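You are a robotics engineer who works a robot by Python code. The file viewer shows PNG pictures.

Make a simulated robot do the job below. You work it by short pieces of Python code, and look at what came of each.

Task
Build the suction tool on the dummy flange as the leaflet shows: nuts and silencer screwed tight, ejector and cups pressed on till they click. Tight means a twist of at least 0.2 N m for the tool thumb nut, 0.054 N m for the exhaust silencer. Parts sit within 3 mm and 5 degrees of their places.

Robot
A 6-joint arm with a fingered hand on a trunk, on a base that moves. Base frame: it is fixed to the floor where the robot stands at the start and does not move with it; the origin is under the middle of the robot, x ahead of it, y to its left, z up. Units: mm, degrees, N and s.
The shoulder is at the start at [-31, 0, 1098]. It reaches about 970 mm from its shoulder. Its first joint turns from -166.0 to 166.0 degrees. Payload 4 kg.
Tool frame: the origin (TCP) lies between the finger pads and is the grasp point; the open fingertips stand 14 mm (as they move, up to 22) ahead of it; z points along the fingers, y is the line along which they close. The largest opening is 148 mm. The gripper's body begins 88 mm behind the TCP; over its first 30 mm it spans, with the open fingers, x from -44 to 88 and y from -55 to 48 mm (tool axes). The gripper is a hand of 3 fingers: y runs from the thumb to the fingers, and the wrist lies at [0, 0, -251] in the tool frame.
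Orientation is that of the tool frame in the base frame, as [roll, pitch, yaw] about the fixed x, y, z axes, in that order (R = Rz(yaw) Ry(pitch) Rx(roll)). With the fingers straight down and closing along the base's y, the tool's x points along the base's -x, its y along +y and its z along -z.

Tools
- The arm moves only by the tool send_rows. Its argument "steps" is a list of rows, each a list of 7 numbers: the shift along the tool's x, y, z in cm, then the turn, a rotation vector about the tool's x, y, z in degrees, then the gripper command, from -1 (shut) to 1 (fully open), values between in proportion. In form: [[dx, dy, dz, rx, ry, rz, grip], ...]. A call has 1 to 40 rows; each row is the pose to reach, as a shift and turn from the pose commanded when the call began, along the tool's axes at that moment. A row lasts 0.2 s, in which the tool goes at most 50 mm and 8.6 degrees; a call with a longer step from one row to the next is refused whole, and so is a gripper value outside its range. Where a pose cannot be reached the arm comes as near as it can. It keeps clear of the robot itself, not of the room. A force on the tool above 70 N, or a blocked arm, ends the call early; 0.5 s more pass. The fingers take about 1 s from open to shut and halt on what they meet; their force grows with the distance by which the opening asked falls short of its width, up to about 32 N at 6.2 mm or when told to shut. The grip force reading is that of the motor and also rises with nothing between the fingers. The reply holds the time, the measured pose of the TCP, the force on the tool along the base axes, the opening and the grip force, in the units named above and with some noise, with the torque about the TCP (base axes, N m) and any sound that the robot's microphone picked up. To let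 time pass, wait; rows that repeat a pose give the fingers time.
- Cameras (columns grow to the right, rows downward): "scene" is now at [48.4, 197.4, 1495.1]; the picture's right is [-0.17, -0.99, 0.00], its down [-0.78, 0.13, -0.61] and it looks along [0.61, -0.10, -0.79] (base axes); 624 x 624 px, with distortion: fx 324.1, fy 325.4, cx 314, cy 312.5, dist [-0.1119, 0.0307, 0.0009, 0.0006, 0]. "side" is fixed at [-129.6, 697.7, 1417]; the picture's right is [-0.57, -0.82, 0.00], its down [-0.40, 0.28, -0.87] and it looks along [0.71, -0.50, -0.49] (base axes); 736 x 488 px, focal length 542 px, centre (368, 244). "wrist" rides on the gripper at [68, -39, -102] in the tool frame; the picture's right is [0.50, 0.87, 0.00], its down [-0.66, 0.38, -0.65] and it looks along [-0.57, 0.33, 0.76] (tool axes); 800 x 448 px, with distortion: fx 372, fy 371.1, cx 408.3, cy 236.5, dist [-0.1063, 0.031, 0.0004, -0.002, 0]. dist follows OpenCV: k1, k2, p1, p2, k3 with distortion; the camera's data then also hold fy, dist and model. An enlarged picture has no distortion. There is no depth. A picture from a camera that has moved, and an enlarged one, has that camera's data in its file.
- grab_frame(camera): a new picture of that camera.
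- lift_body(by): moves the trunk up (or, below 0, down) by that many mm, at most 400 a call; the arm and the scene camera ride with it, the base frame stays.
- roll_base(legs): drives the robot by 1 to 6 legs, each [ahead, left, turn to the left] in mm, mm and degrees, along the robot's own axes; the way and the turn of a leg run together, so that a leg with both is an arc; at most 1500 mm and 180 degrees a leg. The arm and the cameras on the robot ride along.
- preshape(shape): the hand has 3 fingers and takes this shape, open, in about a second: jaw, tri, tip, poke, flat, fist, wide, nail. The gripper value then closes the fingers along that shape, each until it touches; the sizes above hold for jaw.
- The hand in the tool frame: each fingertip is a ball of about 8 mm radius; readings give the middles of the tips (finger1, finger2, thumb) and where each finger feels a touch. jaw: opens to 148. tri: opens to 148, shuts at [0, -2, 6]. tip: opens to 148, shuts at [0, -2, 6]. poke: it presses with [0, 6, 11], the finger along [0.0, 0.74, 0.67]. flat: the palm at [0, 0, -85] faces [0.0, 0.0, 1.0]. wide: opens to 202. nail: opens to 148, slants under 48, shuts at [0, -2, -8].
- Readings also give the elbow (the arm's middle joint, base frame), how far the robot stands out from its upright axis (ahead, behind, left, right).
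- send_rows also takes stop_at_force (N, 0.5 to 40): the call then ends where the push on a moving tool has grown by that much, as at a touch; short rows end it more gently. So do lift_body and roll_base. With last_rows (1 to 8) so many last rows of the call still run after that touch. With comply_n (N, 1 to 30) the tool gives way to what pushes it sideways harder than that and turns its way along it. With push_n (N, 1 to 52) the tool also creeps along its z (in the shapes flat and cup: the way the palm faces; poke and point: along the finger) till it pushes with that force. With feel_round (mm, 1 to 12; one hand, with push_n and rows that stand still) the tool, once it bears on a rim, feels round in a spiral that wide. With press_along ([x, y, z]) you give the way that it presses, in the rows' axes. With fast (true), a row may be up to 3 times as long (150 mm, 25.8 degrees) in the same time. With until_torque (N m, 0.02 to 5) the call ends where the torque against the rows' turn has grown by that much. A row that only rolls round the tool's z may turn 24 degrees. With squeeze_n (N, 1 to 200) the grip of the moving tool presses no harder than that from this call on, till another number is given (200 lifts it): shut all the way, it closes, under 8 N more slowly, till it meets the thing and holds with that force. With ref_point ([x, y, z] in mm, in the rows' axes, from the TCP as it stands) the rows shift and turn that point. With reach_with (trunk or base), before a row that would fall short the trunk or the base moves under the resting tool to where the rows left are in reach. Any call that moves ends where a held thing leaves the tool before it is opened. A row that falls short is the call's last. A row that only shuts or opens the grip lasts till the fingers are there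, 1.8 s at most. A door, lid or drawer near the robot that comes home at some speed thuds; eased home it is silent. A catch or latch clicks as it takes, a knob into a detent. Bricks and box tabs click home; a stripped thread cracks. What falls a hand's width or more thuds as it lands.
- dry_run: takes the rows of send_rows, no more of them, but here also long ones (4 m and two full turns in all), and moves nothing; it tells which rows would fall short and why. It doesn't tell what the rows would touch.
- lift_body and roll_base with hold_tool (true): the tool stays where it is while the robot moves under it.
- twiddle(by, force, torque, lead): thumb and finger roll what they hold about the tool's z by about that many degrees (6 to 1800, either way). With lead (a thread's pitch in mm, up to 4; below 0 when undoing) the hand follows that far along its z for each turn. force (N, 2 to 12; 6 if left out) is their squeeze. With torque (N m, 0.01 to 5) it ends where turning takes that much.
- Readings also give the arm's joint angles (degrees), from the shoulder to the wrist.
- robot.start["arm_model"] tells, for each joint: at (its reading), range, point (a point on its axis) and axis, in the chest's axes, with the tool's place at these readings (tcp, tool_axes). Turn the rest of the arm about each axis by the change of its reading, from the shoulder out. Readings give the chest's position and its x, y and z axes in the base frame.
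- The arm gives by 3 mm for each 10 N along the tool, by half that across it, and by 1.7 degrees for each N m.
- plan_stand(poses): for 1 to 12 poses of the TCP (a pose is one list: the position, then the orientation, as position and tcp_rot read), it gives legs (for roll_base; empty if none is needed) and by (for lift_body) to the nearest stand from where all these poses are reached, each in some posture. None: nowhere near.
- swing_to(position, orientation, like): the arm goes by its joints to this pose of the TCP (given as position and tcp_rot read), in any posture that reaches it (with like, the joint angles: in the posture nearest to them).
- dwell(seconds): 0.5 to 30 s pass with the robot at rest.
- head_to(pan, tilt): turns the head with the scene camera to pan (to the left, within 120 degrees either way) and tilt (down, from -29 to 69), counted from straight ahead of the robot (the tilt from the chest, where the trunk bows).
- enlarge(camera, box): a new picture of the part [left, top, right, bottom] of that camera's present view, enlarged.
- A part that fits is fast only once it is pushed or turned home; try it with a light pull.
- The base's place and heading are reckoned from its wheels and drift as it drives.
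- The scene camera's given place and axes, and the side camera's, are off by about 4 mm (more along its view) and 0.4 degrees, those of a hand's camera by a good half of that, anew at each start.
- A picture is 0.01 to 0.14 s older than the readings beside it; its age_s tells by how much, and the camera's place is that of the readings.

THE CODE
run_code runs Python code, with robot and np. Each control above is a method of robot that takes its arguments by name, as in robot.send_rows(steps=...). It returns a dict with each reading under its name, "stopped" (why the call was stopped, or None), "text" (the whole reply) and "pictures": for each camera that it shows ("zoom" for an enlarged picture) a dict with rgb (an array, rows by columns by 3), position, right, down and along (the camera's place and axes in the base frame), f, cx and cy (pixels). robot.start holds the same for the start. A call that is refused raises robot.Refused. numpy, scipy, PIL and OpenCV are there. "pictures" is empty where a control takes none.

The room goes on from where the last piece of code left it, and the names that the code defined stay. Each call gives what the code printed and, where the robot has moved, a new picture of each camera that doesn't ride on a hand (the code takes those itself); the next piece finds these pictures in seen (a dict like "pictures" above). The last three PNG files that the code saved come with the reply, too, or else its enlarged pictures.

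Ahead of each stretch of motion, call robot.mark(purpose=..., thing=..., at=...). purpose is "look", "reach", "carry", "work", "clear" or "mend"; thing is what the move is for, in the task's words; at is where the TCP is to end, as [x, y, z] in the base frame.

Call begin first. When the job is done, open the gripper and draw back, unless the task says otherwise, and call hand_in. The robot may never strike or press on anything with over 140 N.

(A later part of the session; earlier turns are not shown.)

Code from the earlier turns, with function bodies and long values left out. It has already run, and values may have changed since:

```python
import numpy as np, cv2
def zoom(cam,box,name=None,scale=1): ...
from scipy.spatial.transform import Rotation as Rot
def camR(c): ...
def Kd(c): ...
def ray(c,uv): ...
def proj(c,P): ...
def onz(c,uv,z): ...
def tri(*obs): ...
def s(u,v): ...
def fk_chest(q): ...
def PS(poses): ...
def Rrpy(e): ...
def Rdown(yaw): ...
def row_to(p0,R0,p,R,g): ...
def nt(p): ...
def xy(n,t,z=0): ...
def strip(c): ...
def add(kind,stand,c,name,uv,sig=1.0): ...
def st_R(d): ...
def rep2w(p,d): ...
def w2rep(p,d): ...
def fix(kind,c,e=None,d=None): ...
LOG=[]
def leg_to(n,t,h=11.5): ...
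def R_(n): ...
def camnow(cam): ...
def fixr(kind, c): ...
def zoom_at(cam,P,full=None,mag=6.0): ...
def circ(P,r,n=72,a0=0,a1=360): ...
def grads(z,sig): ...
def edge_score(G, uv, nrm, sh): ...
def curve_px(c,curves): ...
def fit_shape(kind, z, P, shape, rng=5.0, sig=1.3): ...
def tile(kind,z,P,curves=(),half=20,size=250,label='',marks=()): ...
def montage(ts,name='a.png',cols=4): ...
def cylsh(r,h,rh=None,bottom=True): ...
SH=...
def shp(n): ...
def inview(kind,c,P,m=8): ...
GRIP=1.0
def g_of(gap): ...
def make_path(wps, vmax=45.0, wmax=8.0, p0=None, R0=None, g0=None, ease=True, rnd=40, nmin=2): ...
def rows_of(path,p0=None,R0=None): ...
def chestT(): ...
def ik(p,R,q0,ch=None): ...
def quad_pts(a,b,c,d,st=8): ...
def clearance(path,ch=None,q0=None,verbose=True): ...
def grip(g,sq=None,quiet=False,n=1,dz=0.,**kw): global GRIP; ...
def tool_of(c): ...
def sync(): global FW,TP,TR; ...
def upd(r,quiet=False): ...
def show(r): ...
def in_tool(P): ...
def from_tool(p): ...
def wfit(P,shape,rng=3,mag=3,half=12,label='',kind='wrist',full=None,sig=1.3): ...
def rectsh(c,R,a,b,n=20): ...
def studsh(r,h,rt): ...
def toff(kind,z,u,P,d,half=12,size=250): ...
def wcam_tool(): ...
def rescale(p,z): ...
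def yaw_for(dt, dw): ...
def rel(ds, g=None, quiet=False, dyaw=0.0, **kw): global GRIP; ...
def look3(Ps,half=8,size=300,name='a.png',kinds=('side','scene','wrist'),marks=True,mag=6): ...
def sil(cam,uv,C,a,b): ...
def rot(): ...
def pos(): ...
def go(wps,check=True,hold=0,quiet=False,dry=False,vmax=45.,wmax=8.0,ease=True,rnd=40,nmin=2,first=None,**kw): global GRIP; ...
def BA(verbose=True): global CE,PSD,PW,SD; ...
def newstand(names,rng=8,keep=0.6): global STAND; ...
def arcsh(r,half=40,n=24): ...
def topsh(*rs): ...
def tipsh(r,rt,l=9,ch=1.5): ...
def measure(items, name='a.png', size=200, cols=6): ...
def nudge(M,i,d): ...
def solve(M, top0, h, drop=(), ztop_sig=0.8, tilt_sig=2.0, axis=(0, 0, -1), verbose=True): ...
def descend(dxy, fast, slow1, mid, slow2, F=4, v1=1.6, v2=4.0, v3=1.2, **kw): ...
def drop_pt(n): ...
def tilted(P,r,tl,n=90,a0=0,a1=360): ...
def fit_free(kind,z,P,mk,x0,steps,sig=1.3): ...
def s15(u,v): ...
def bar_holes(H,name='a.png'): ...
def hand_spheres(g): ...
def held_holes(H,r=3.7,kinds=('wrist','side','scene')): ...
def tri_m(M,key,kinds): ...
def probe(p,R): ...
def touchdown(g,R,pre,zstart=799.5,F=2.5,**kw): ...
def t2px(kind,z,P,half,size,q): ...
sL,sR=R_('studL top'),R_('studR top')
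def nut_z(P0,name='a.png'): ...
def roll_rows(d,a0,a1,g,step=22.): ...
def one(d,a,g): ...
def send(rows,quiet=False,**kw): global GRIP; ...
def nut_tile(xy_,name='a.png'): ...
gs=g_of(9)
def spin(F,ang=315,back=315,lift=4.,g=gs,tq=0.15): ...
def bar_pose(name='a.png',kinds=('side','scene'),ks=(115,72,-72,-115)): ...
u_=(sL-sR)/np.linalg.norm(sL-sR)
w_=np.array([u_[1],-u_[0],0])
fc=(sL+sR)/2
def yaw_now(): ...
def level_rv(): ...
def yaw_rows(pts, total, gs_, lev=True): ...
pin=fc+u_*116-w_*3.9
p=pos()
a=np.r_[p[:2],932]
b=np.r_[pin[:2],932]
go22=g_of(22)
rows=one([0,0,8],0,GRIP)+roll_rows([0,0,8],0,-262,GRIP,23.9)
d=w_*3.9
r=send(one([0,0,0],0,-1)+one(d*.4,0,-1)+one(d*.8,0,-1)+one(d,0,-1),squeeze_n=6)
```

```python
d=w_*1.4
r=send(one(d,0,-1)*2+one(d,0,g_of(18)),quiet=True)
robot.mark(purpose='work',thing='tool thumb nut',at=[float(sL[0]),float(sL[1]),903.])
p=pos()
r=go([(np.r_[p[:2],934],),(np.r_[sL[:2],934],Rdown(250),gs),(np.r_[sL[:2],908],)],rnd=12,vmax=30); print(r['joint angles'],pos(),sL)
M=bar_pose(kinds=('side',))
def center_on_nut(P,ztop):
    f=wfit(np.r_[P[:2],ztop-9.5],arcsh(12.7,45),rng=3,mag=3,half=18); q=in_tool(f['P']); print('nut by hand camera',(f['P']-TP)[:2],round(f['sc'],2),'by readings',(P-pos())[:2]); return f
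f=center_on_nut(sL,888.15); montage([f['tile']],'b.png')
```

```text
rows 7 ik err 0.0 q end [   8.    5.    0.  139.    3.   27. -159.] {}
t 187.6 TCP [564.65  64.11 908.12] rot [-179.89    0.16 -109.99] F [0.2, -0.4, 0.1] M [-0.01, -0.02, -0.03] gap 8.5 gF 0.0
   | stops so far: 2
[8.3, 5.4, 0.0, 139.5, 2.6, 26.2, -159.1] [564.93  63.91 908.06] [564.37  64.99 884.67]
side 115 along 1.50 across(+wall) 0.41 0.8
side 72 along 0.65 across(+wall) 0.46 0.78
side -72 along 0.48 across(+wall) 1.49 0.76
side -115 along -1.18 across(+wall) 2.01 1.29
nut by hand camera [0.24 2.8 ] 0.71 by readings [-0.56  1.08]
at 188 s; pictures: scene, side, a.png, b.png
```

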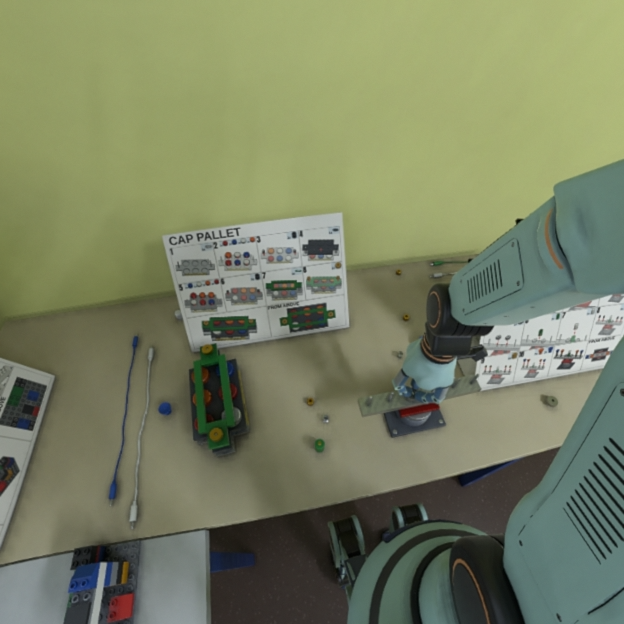

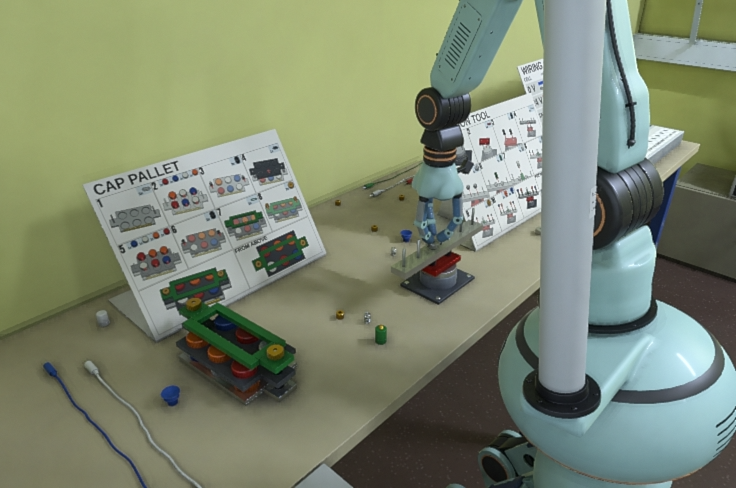

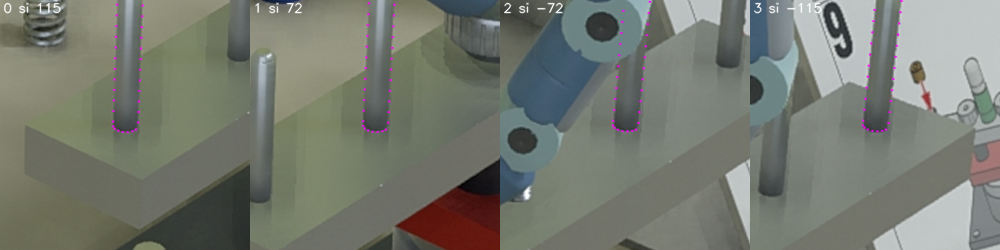

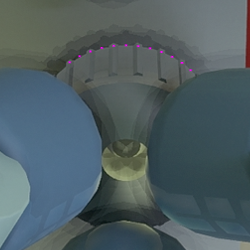

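```python
def spin(F,ang=318,back=318,lift=4.,g=gs,tq=0.12,dxy=(0,0),down=None):
    if back:
        d=[0,0,lift]; send(one(d,0,g)+roll_rows(d,0,-back,g,23.5),quiet=True)
    d=[dxy[0],dxy[1],-(lift-0.5 if down is None else down)]
    r=send(one(d,0,g)*3+roll_rows(d,0,ang,g,23.5),push_n=F,until_torque=tq); print(pos(),r['joint angles']); return r
r=spin(13,back=0,dxy=(-0.3,1.2),down=4.5)
if not r['stopped']: r=spin(13)
nut_tile(sL[:2])
```

```text
t 191.5 TCP [564.36  66.96 902.98] rot [179.9    0.01 -68.14] F [-0.1, 0.6, 10.4] M [0.04, 0.04, 0.0] gap 8.7 gF 0.0
   | touch: [[10.0, 4.6, 15.1], [-9.6, 4.1, 14.5], -]
   | stops so far: 2
[564.63  66.13 903.09] [8.0, 6.3, 0.0, 139.4, 2.6, 25.5, 159.4]
t 198.8 TCP [563.64  64.65 902.96] rot [179.66  -0.07 -67.93] F [-1.9, 0.8, 11.2] M [-0.02, 0.07, 0.01] gap 9.2 gF 0.0
   | touch: [[9.1, 3.9, 15.3], [-10.7, 4.1, 14.8], -]
   | stops so far: 2
[564.07  64.73 902.53] [8.0, 6.5, 0.0, 139.4, 2.5, 25.5, 159.2]
at 199 s; pictures: scene, side, a.png
```

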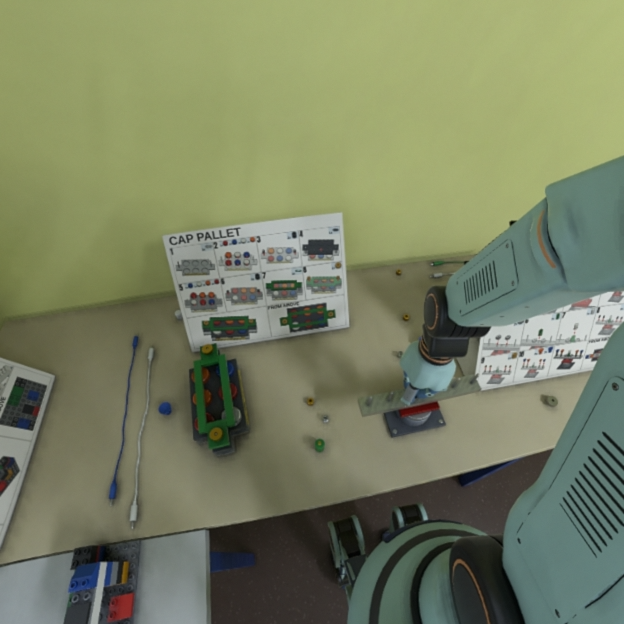

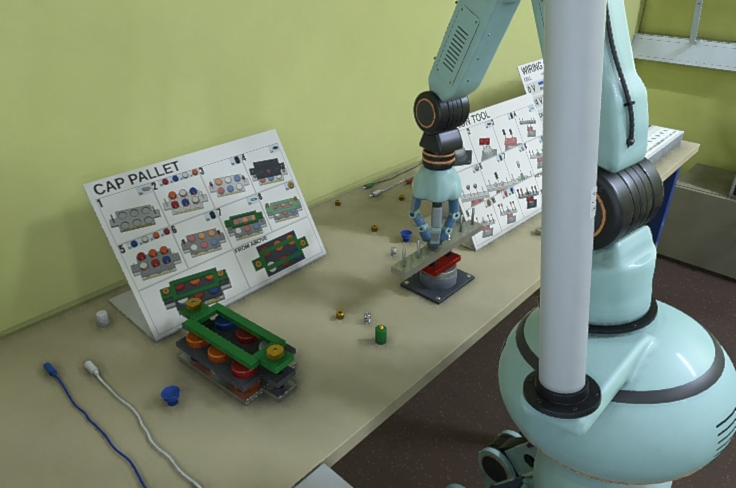

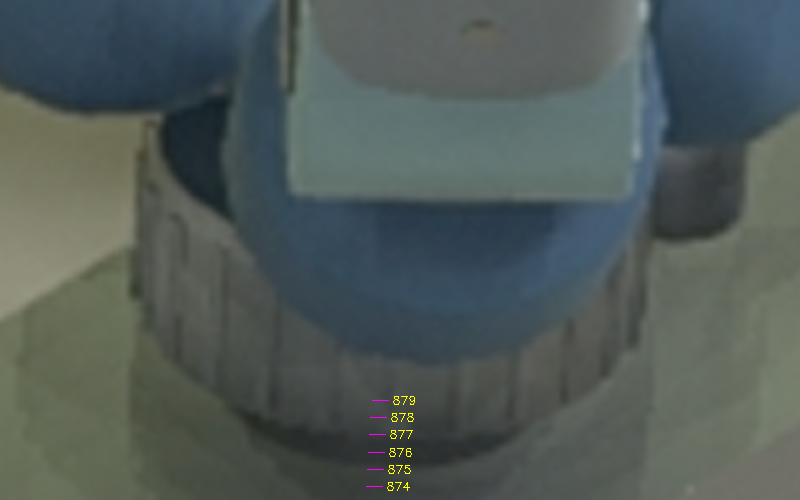

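```python
r=spin(13,tq=0.08,dxy=(0.3,0.2))
nut_tile(sL[:2])
```

```text
t 206.7 TCP [564.14  66.09 901.59] rot [179.96  -0.55 -67.67] F [0.3, -0.1, -0.2] M [0.02, 0.02, 0.01] gap 7.4 gF 0.1
   | stops so far: 2
   | stopped in row 17: the torque grew by the amount asked; the commanded pose is now the measured one
[564.37  65.69 901.44] [7.5, 6.4, 0.0, 139.6, 1.3, 25.1, 160.5]
at 207 s; pictures: scene, side, a.png
```

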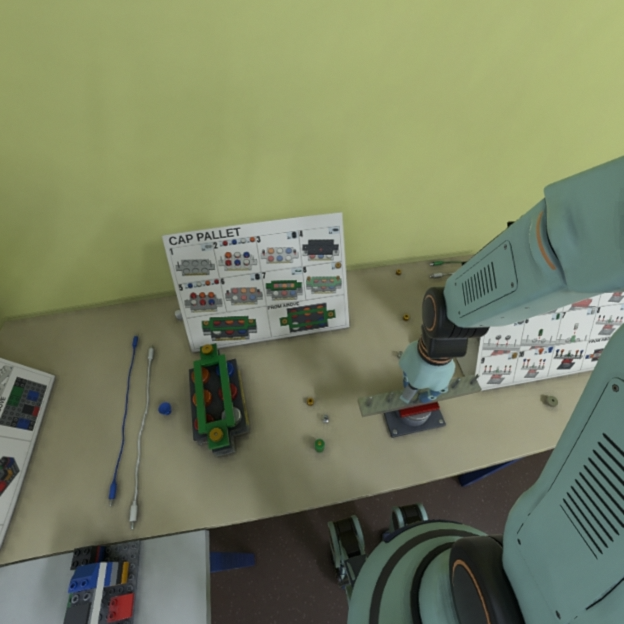

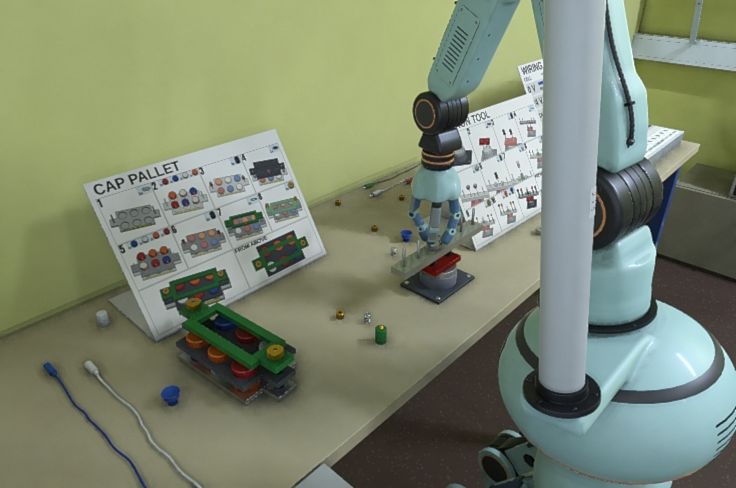

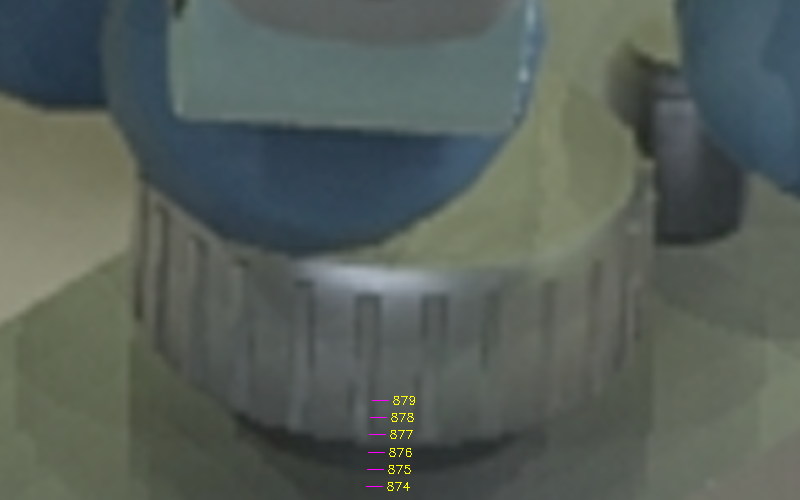

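```python
print(LOG[-1])
look3([np.r_[sL[:2],890]],half=45,size=500,marks=False,name='b.png')
M=bar_pose(kinds=('side',))
```

```text
time_s: 206.7
position: [564.6, 65.3, 901.3]
tcp_rot: [-180.0, -0.6, -67.6]
ft_force: [0.3, -0.1, -0.2]
moment: [0.02, 0.02, 0.01]
finger_gap: 7.4
finger_force: 0.1
shape: tip
fingertips: [[13.7, 17.2, 9.2], [-7.4, -0.2, 2.7], [0.1, -13.6, 5.8]]
joint angles: [7.5, 6.4, 0.0, 139.6, 1.3, 25.1, 160.5]
elbow: [380.9, 62.1, 1449.4]
joints allow a turn about the tool's z of: [10.0, -330.0]
trunk travel left (down, up): [-250.0, 67.0]
robot x, y, heading: [277.5, 51.3, 11.5]
stands out: [358.0, 293.0, 346.0, 260.0]
chest position: [219.5, 39.0, 1101.6]
chest axes: [[0.9684, 0.1958, -0.1543], [-0.1982, 0.9802, 0.0001], [0.1512, 0.0305, 0.988]]
head pan, tilt: [-9.6, 52.1]
stops so far: 2
stopped in row 17: the torque grew by the amount asked; the commanded pose is now the measured one
side 115 along 1.78 across(+wall) 0.18 0.78
side 72 along 0.35 across(+wall) 0.69 0.7
side -72 along 0.59 across(+wall) 0.73 0.81
side -115 along -1.26 across(+wall) 1.46 1.28
at 207 s; pictures: b.png, a.png
```

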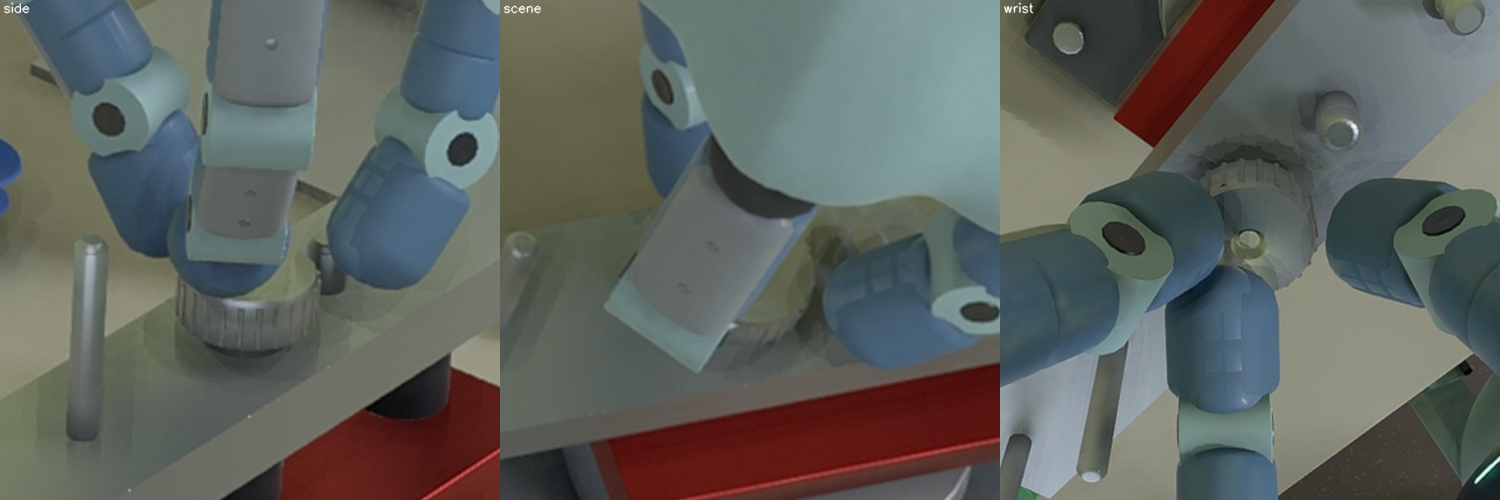

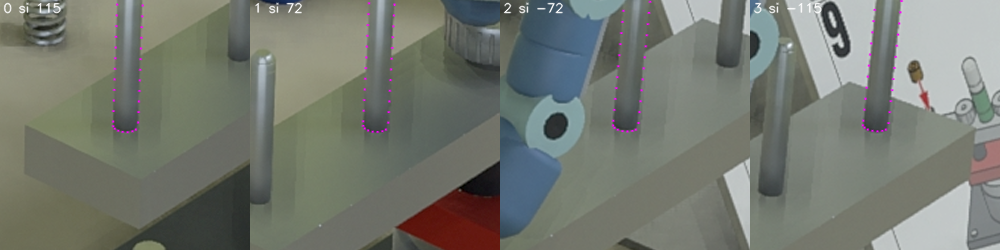

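```python
e=(sL-pos())*[1,1,0]; p=pos()
r=go([(p+[0,0,9],None,g_of(30)),(np.r_[sL[:2],908],Rdown(-12),g_of(36)),(np.r_[sL[:2],890.3],Rdown(-5.7))],rnd=4,vmax=10); print(r['fingertips'],pos(),r['joint angles'])
f=wfit(np.r_[sL[:2],886-(pos()-TP)[2]],SH['nut'],rng=4,mag=3,half=18); print('nut in tool',in_tool(f['P']),'by readings',sL-pos())
look3([np.r_[sL[:2],888]],half=50,size=500,marks=False,name='b.png')
```

```text
rows 12 ik err 0.0 q end [  8.   8.   0. 140.   3.  23.  96.] {}
t 209.5 TCP [564.57  65.93 890.61] rot [180.    -0.08  -5.55] F [0.4, 0.7, 0.0] M [-0.02, 0.01, -0.01] gap 35.7 gF 0.0
   | stops so far: 2
[[22.0, 13.3, 6.6], [-21.7, 13.2, 6.1], [0.7, -25.9, 6.0]] [565.09  65.71 891.5 ] [8.0, 8.3, 0.0, 139.8, 3.3, 23.0, 96.0]
nut in tool [-2.74  0.67  5.5 ] by readings [-0.72 -0.72 -6.83]
at 210 s; pictures: scene, side, b.png
```

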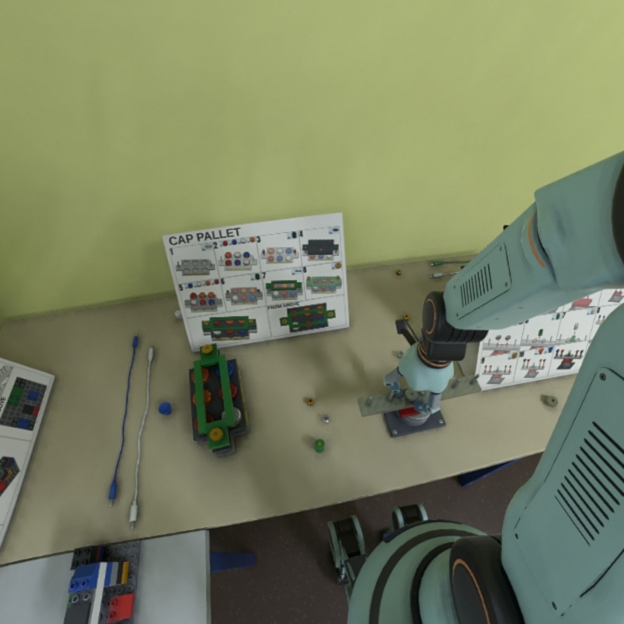

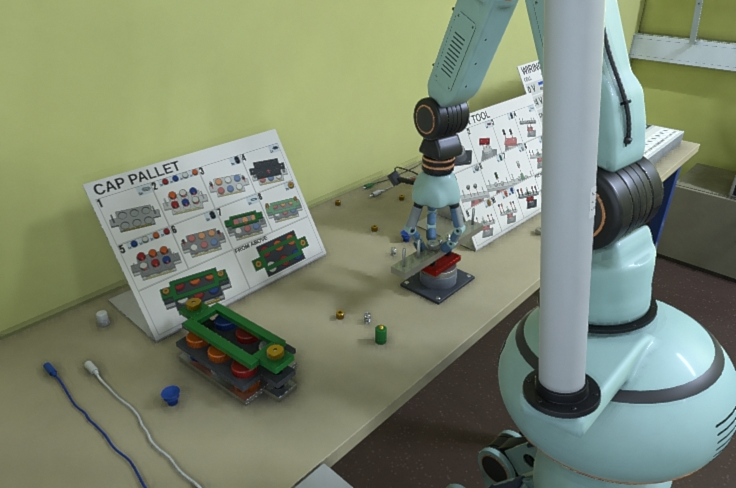

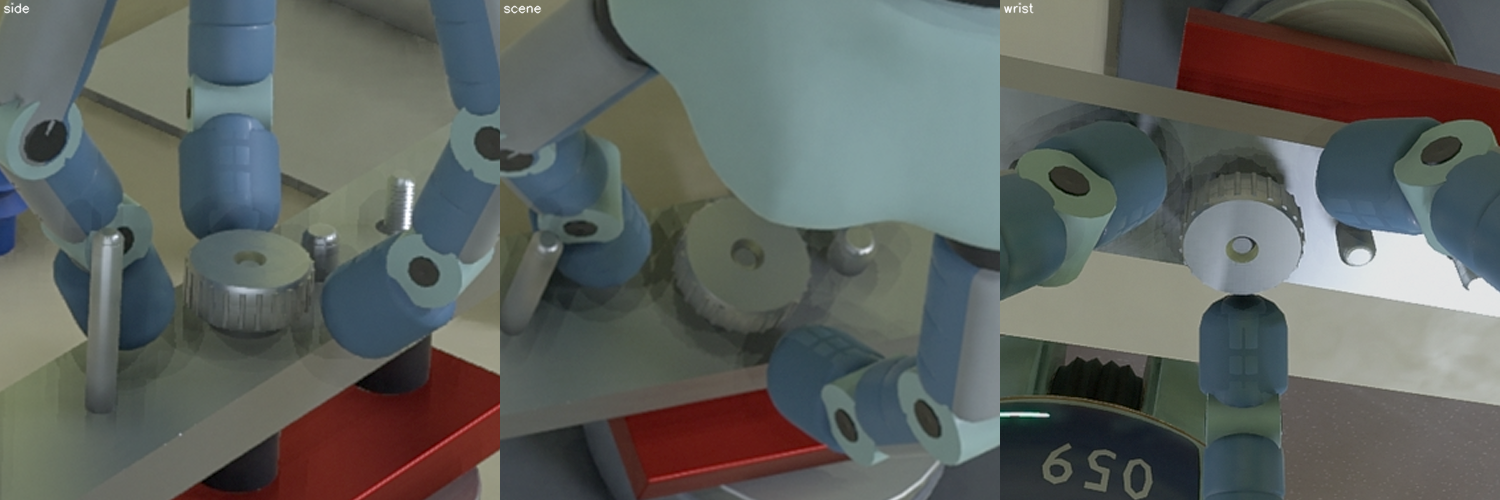

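```python
d=np.array([-1.5,-0.45,-1.0])
r=send(one(d,0,GRIP)+one(d,0,-1),squeeze_n=30); print(r['fingertips'])
r=send(roll_rows([0,0,0],0,54,-1,3.0),until_torque=0.26); print(r['fingertips'],r['joint angles'])
look3([np.r_[sL[:2],888]],half=50,size=500,marks=False,name='b.png')
```

```text
t 210.8 TCP [564.43  64.36 888.83] rot [-179.95   -0.03   -5.65] F [-0.1, 0.1, 1.0] M [-0.03, 0.03, 0.0] gap 20.2 gF 20.6
   | touch: [[10.1, 5.3, 5.2], [-10.6, 6.9, 5.9], [0.0, -13.0, 4.5]]
   | stops so far: 2
[[14.7, 8.0, 5.4], [-15.2, 7.9, 5.1], [0.3, -16.1, 5.1]]
t 214.7 TCP [564.62  64.9  888.49] rot [179.96  -0.11 -34.07] F [1.6, -0.9, -0.5] M [-0.06, 0.01, 0.27] gap 20.8 gF 29.8
   | touch: [[11.9, 6.8, 4.8], [-10.4, 7.3, 6.6], [-1.1, -13.1, 4.7]]
   | stops so far: 2
   | stopped in row 11: the torque grew by the amount asked; the commanded pose is now the measured one
[[14.0, 7.2, 5.5], [-14.6, 9.1, 5.7], [0.3, -16.1, 5.1]] [8.1, 8.5, 0.0, 140.0, 2.9, 22.6, 124.8]
at 215 s; pictures: scene, side, b.png
```

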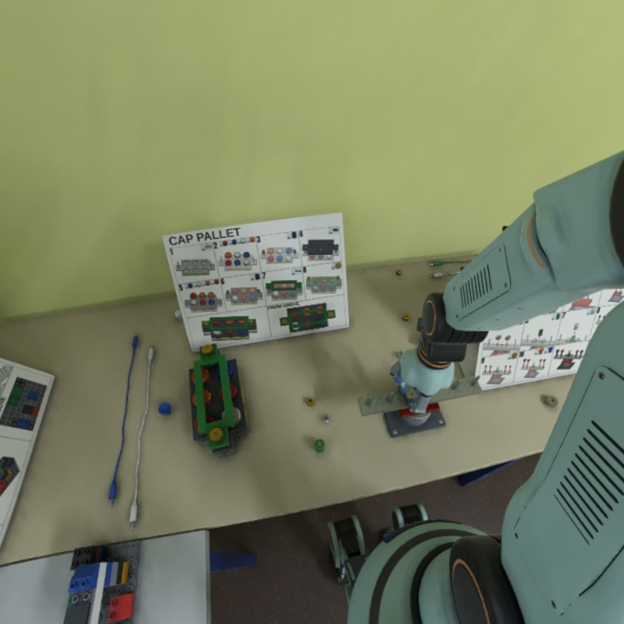

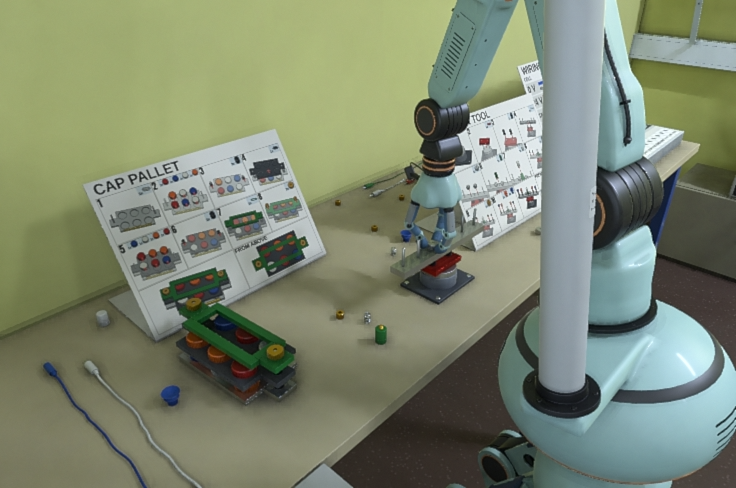

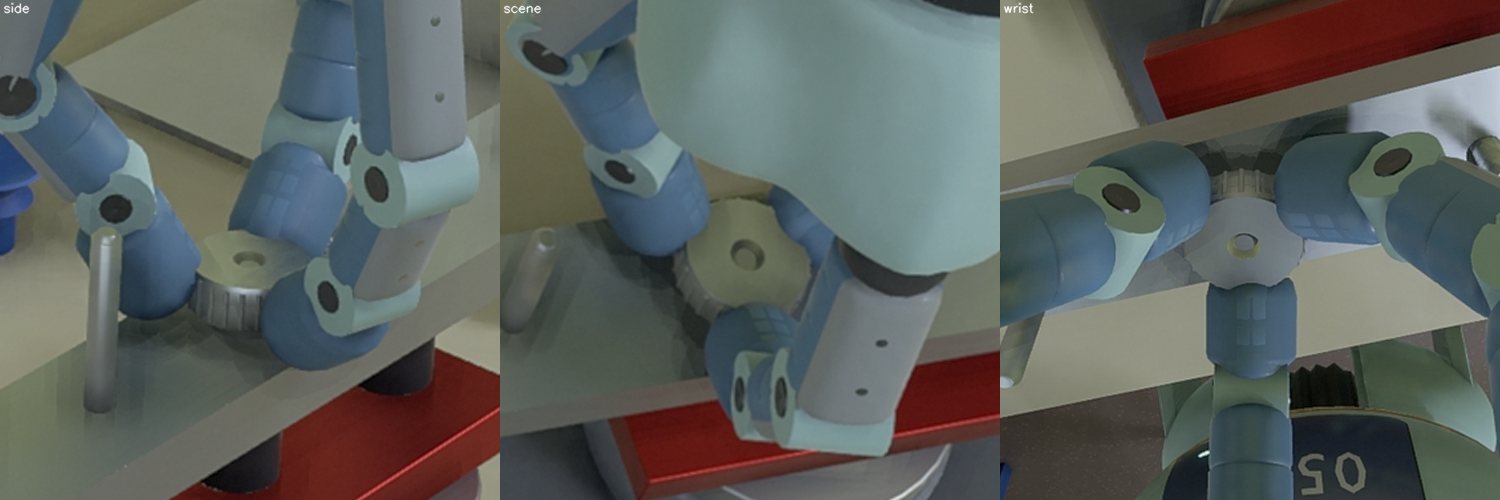

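```python
g34=g_of(31)
def retighten(back,tq=0.27,step=2.0,span=36):
    r=send(one([0,0,0],0,g34)+roll_rows([0,0,0],0,-back,g34,15)+one([0,0,0],-back,-1)*2,squeeze_n=30,quiet=True); y0=yaw_now(); print('gripped',r['finger_force'],r['moment'],r['ft_force'])
    r=send(roll_rows([0,0,0],0,span,-1,step),until_torque=tq); print('turned',round((y0-yaw_now())%360,1),r['fingertips']); return r
r=retighten(29)
look3([np.r_[sL[:2],888]],half=50,size=500,marks=False,name='b.png')
```

```text
gripped 30.2 [0.0, -0.03, 0.01] [-2.6, 3.0, -3.5]
t 222.4 TCP [564.78  63.83 887.35] rot [-179.95    0.24  -30.39] F [0.8, -2.1, -0.1] M [-0.03, 0.07, -0.02] gap 21.0 gF 30.2
   | touch: [[9.4, 5.1, 4.6], [-11.4, 6.9, 5.2], [-0.4, -12.6, 3.0]]
   | stops so far: 2
   | stopped in row 14: the torque grew by the amount asked; the commanded pose is now the measured one
turned 25.1 [[13.2, 6.1, 4.4], [-14.6, 9.9, 4.9], [-0.4, -15.8, 4.4]]
at 222 s; pictures: scene, side, b.png
```

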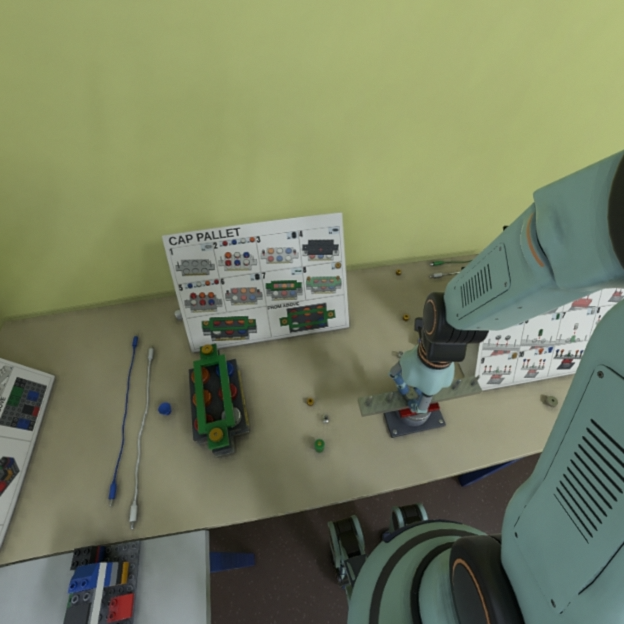

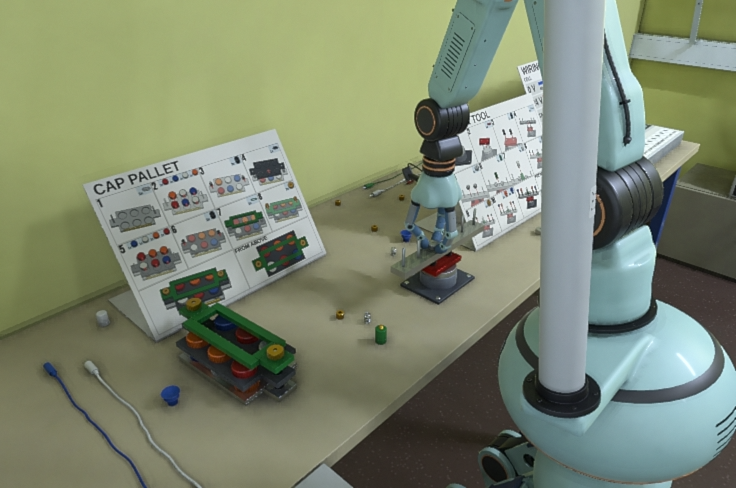

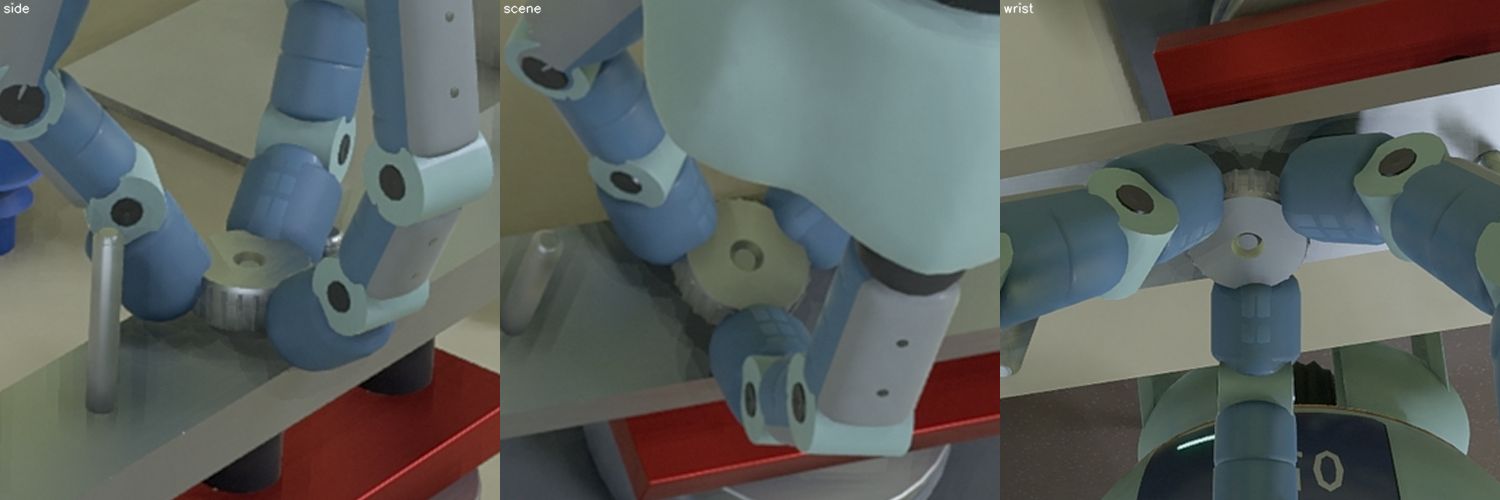

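```python
nut_z(np.r_[sL[:2],886],'c.png')
def knurl_tile(P): 
    return tile('side',zoom_at('side',P),P,[],half=18,size=500)
d=np.r_[(sL-pos())[:2]*0.8,890-pos()[2]]; back=(-4.5-yaw_now())
r=send(one([0,0,0],0,g34)+roll_rows(d,0,-back,g34,8)+one(d,-back,-1)*2,squeeze_n=30); k0=knurl_tile(np.r_[sL[:2],882]); y0=yaw_now()
r=send(roll_rows([0,0,0],0,12,-1,2)+one([0,0,0],12,-1),until_torque=0.33); print('turned',y0-yaw_now(),r['fingertips']); k1=knurl_tile(np.r_[sL[:2],882])
montage([k0,k1],'b.png')
```

```text
nut top z 885.99 lateral [0.18 0.2 ] sc 0.61
t 225.3 TCP [562.21  66.08 890.13] rot [179.92   0.23  -5.02] F [-0.6, 0.0, -0.1] M [0.05, 0.02, 0.05] gap 22.2 gF 29.9
   | mean force: [-0.46, -0.14, 0.64]
   | touch: [[12.3, 6.9, 5.4], [-10.0, 5.9, 5.6], [1.2, -11.9, 5.1]]
   | stops so far: 2
t 227.1 TCP [563.73  67.24 889.57] rot [-179.97    0.24  -16.63] F [-3.7, 1.4, 0.8] M [-0.05, 0.01, 0.16] gap 22.1 gF 29.8
   | touch: [[12.9, 6.4, 4.8], [-8.2, 7.7, 5.4], [-0.8, -11.3, 4.5]]
   | stops so far: 2
turned 11.604716268407993 [[16.5, 6.5, 5.4], [-13.7, 10.1, 5.2], [0.7, -16.3, 4.3]]
at 227 s; pictures: scene, side, c.png, b.png
```

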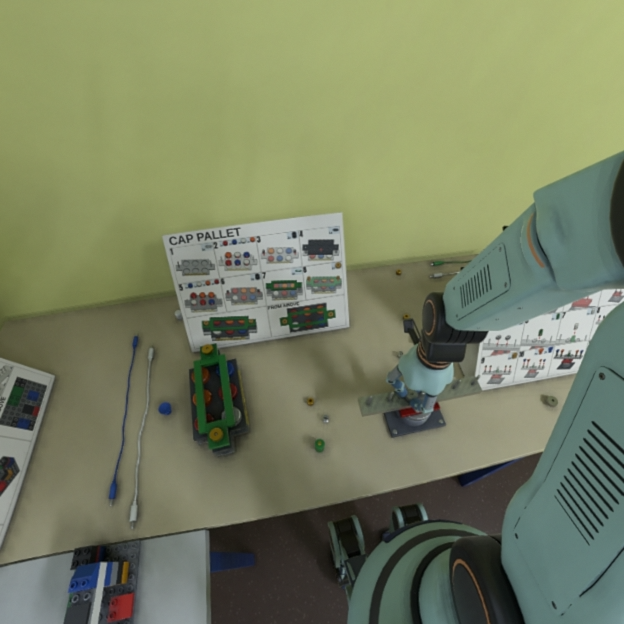

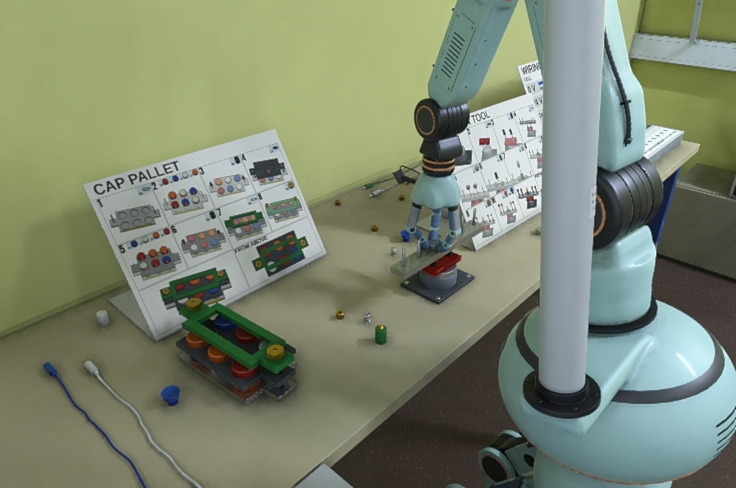

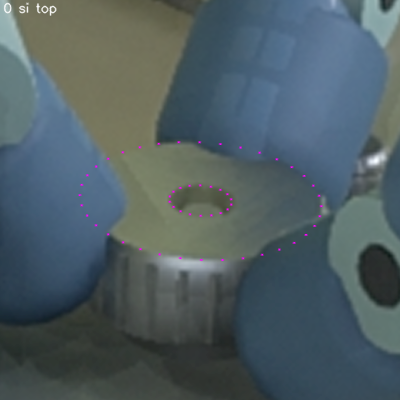

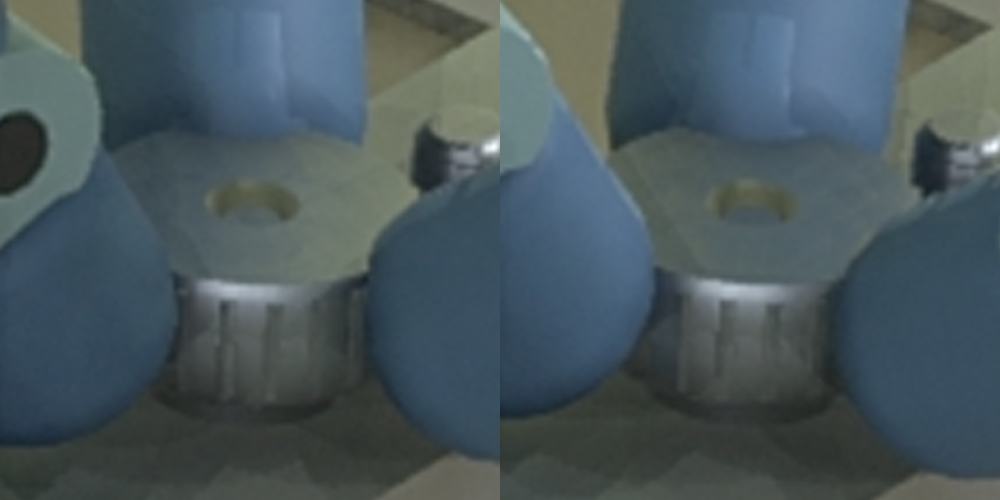

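```python
r=send(roll_rows([0,0,0],0,7,-1,2)+one([0,0,0],7,-1),until_torque=0.2); print('turned',y0-yaw_now(),r['fingertips']); k2=knurl_tile(np.r_[sL[:2],882])
montage([k1,k2],'b.png')
look3([np.r_[(sL[:2]+fc[:2])/2,884]],half=28,size=450,marks=False,name='a.png')
```

```text
t 228.6 TCP [561.72  66.62 890.12] rot [-179.89   -0.    -23.29] F [-1.4, 3.6, -0.7] M [-0.03, -0.01, 0.28] gap 22.5 gF 30.0
   | touch: [[12.7, 5.4, 4.8], [-7.7, 8.6, 4.8], [0.7, -11.0, 4.0]]
   | stops so far: 2
turned 18.28468034375826 [[16.5, 6.5, 5.4], [-12.4, 11.0, 4.1], [0.7, -16.3, 4.3]]
at 229 s; pictures: scene, side, b.png, a.png
```

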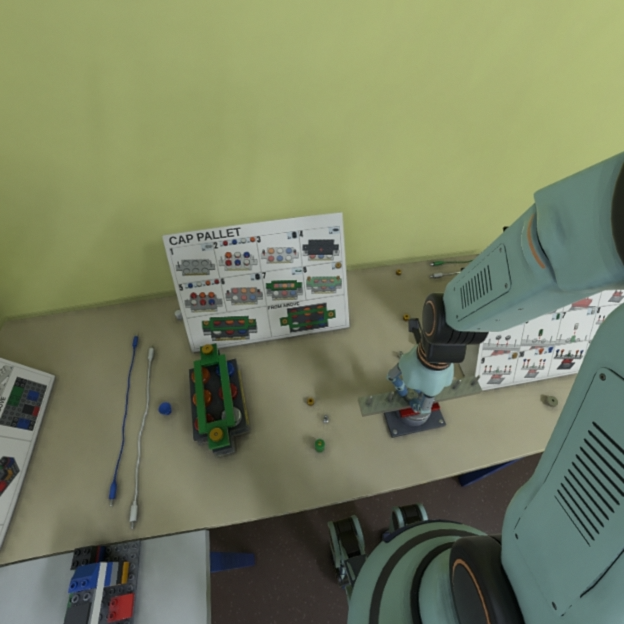

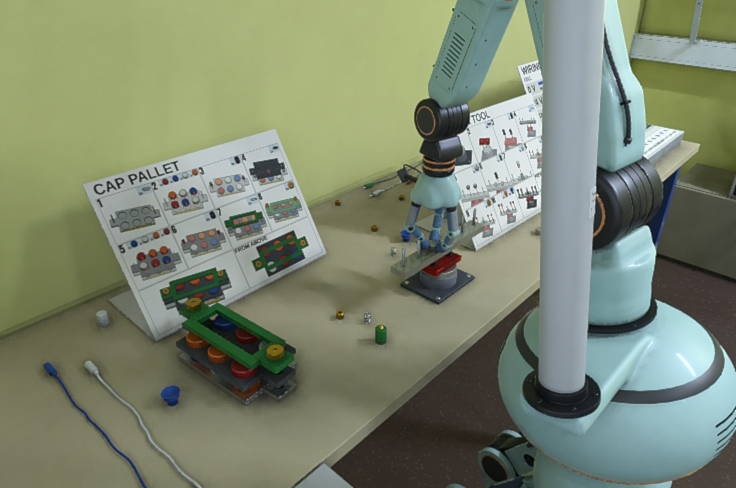

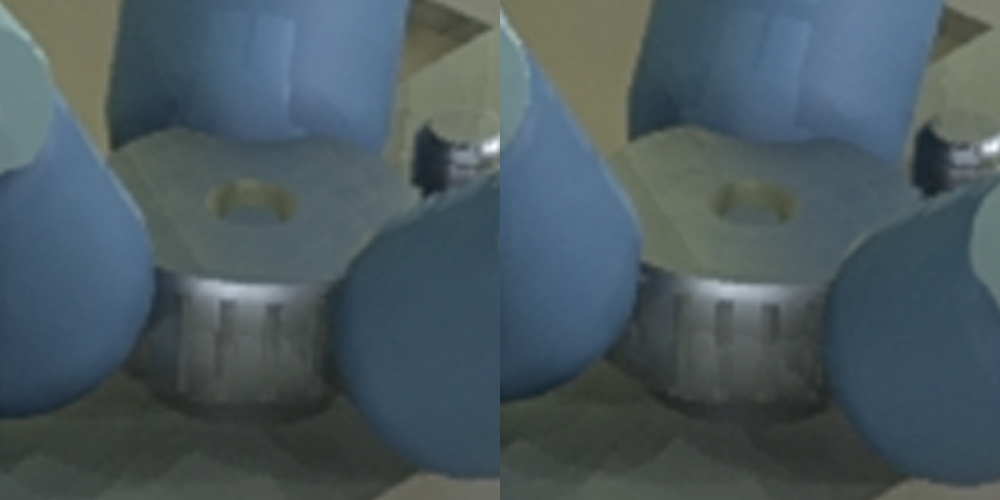

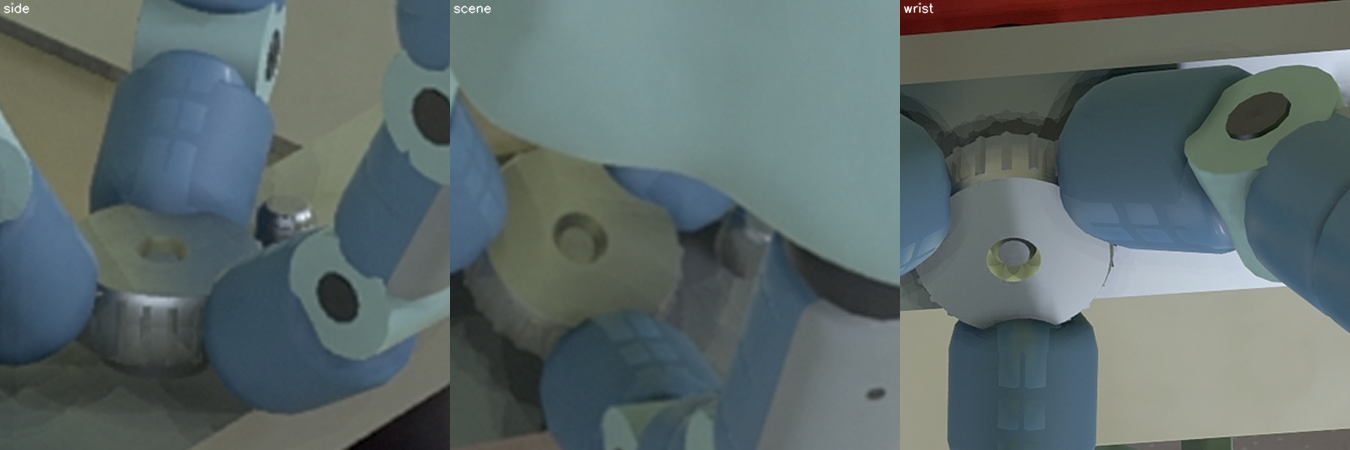

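```python
P=R_('nut2'); p=pos(); robot.mark(purpose='reach',thing='tool thumb nut',at=[float(P[0]),float(P[1]),795.])
y=yaw_now()
r=go([(p+[0,0,52],Rdown(y)),(xy(530,-260,945),Rdown(50),g_of(44)),(np.r_[P[:2],880],Rdown(92)),(np.r_[P[:2],800.5],Rdown(100))],first=g_of(33),rnd=25); print(P,pos(),r['fingertips'],r['joint angles'])
f=wfit(P-[0,0,(pos()-TP)[2]],SH['nut'],rng=5,mag=3,half=25); q=in_tool(f['P']); print(q,f['sc'],in_tool(P))
assert f['sc']>0.5 and np.linalg.norm(q[:2])<5
e=0.6*(rot()@np.r_[q[0]+0.8,q[1],0])+0.4*(P-pos())
r=rel([[e[0],e[1],-z] for z in np.arange(1.3,10,1.3)],stop_at_force=2.5); print(pos())
r=grip(-1,sq=9); print(r['fingertips'],r['position'])
f=wfit(np.r_[from_tool([0,0,0])[:2],792.3-(pos()-TP)[2]],SH['nut'],rng=5,mag=3,half=18); print(in_tool(f['P']),f['sc'])
montage([f['tile']]); M=bar_pose('b.png',kinds=('side',))
```

```text
rows 19 ik err 0.0 q end [ 57.  40.   0. 106.  15.  30. -68.] {'sucleaf': (36.2, 'hand0', 18)}
t 234.9 TCP [ 588.48 -308.83  800.39] rot [-180.      0.08   99.4 ] F [0.6, -0.4, -0.1] M [0.0, 0.02, -0.01] gap 44.2 gF 0.1
   | stops so far: 2
[ 591.16 -309.08  792.01] [ 588.24 -309.41  799.85] [[26.5, 15.5, 6.3], [-26.1, 15.0, 5.7], [-0.4, -29.7, 5.6]] [57.3, 40.3, 0.0, 106.2, 15.2, 29.6, -68.3]
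[-0.87  2.25  7.84] 0.49570641401645843 [-0.67  2.6   8.38]
Traceback (most recent call last):
  File "code82", line 6, in <module>
    assert f['sc']>0.5 and np.linalg.norm(q[:2])<5
           ^^^^^^^^^^^^^^^^^^^^^^^^^^^^^^^^^^^^^^^
AssertionError
at 235 s; pictures: scene, side, 582_zoom.png
```

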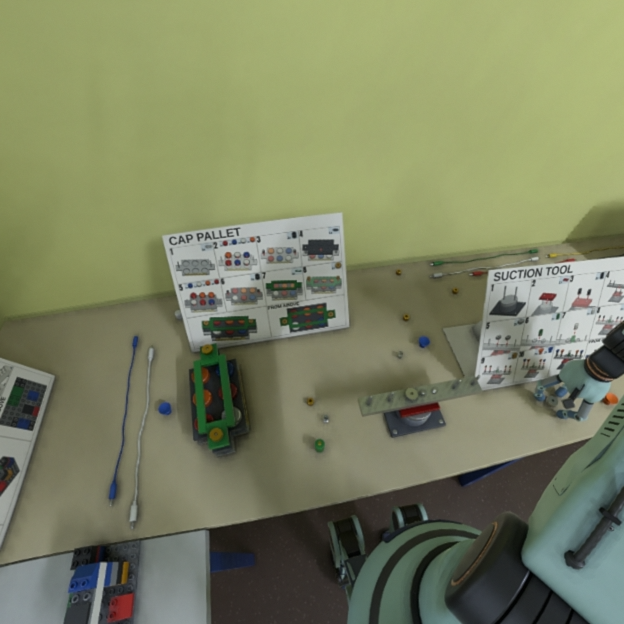

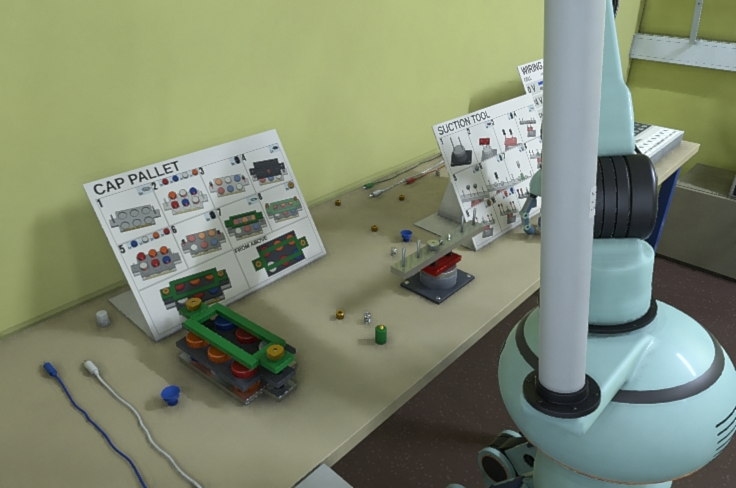

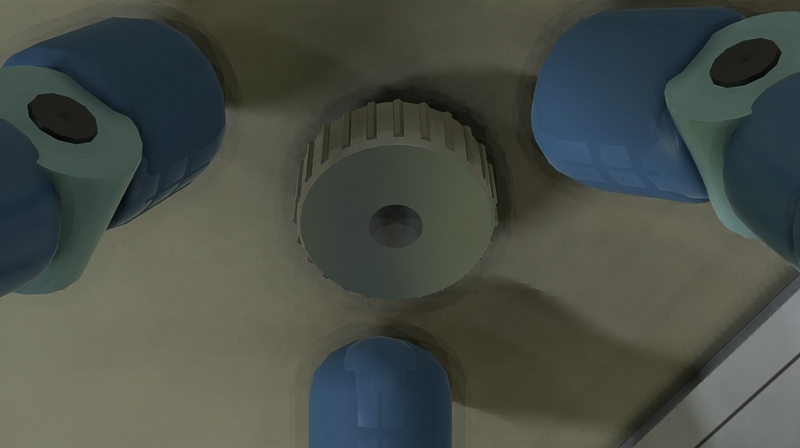

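```python
e=0.6*(rot()@np.r_[q[0]+0.8,q[1],0])+0.4*(P-pos())
r=rel([[e[0],e[1],-z] for z in np.arange(1.3,10,1.3)],stop_at_force=2.5); print(pos())
r=grip(-1,sq=9); print(r['fingertips'],r['position'])
f=wfit(np.r_[from_tool([0,0,0])[:2],792.3-(pos()-TP)[2]],SH['nut'],rng=5,mag=3,half=18); print(in_tool(f['P']),f['sc'])
montage([f['tile']]); M=bar_pose('b.png',kinds=('side','scene'),ks=(116,72,-72,-116))
```

```text
t 236.7 TCP [ 590.21 -309.15  795.01] rot [179.92   0.05  99.4 ] F [0.5, 0.7, 1.0] M [0.03, -0.02, -0.03] gap 44.5 gF 0.1
   | touch: [[24.2, 15.9, 15.2], -, -]
   | stops so far: 2
   | stopped in row 6: the force on the tool changed by as much as was asked; the commanded pose now lies on the row's line, as far along as the tool got
[ 590.26 -309.18  794.21]
t 238.2 TCP [ 590.27 -309.18  794.71] rot [179.95   0.06  99.4 ] F [0.0, -0.3, 0.3] M [0.0, 0.01, -0.01] gap 22.8 gF 8.9
   | mean force: [-0.03, -0.05, 1.04]
   | touch: [[11.2, 6.9, 4.8], [-10.0, 6.5, 6.5], [0.1, -13.3, 4.9]]
   | stops so far: 2
[[16.3, 9.1, 4.9], [-14.9, 8.7, 4.9], [-0.3, -18.2, 4.8]] [590.3, -309.3, 793.1]
[-0.59 -0.53  1.6 ] 0.6695214119922257
side 116 along 0.41 across(+wall) 1.00 0.82
side 72 along 0.22 across(+wall) 0.55 0.83
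side -72 along -0.71 across(+wall) -0.67 0.75
side -116 along -0.03 across(+wall) -1.59 1.17
scene 116 along 0.54 across(+wall) 0.73 0.51
scene 72 along 0.50 across(+wall) 0.24 0.5
scene -72 along 0.39 across(+wall) -1.34 0.54
scene -116 along 0.16 across(+wall) -1.78 0.81
at 238 s; pictures: scene, side, a.png, b.png
```

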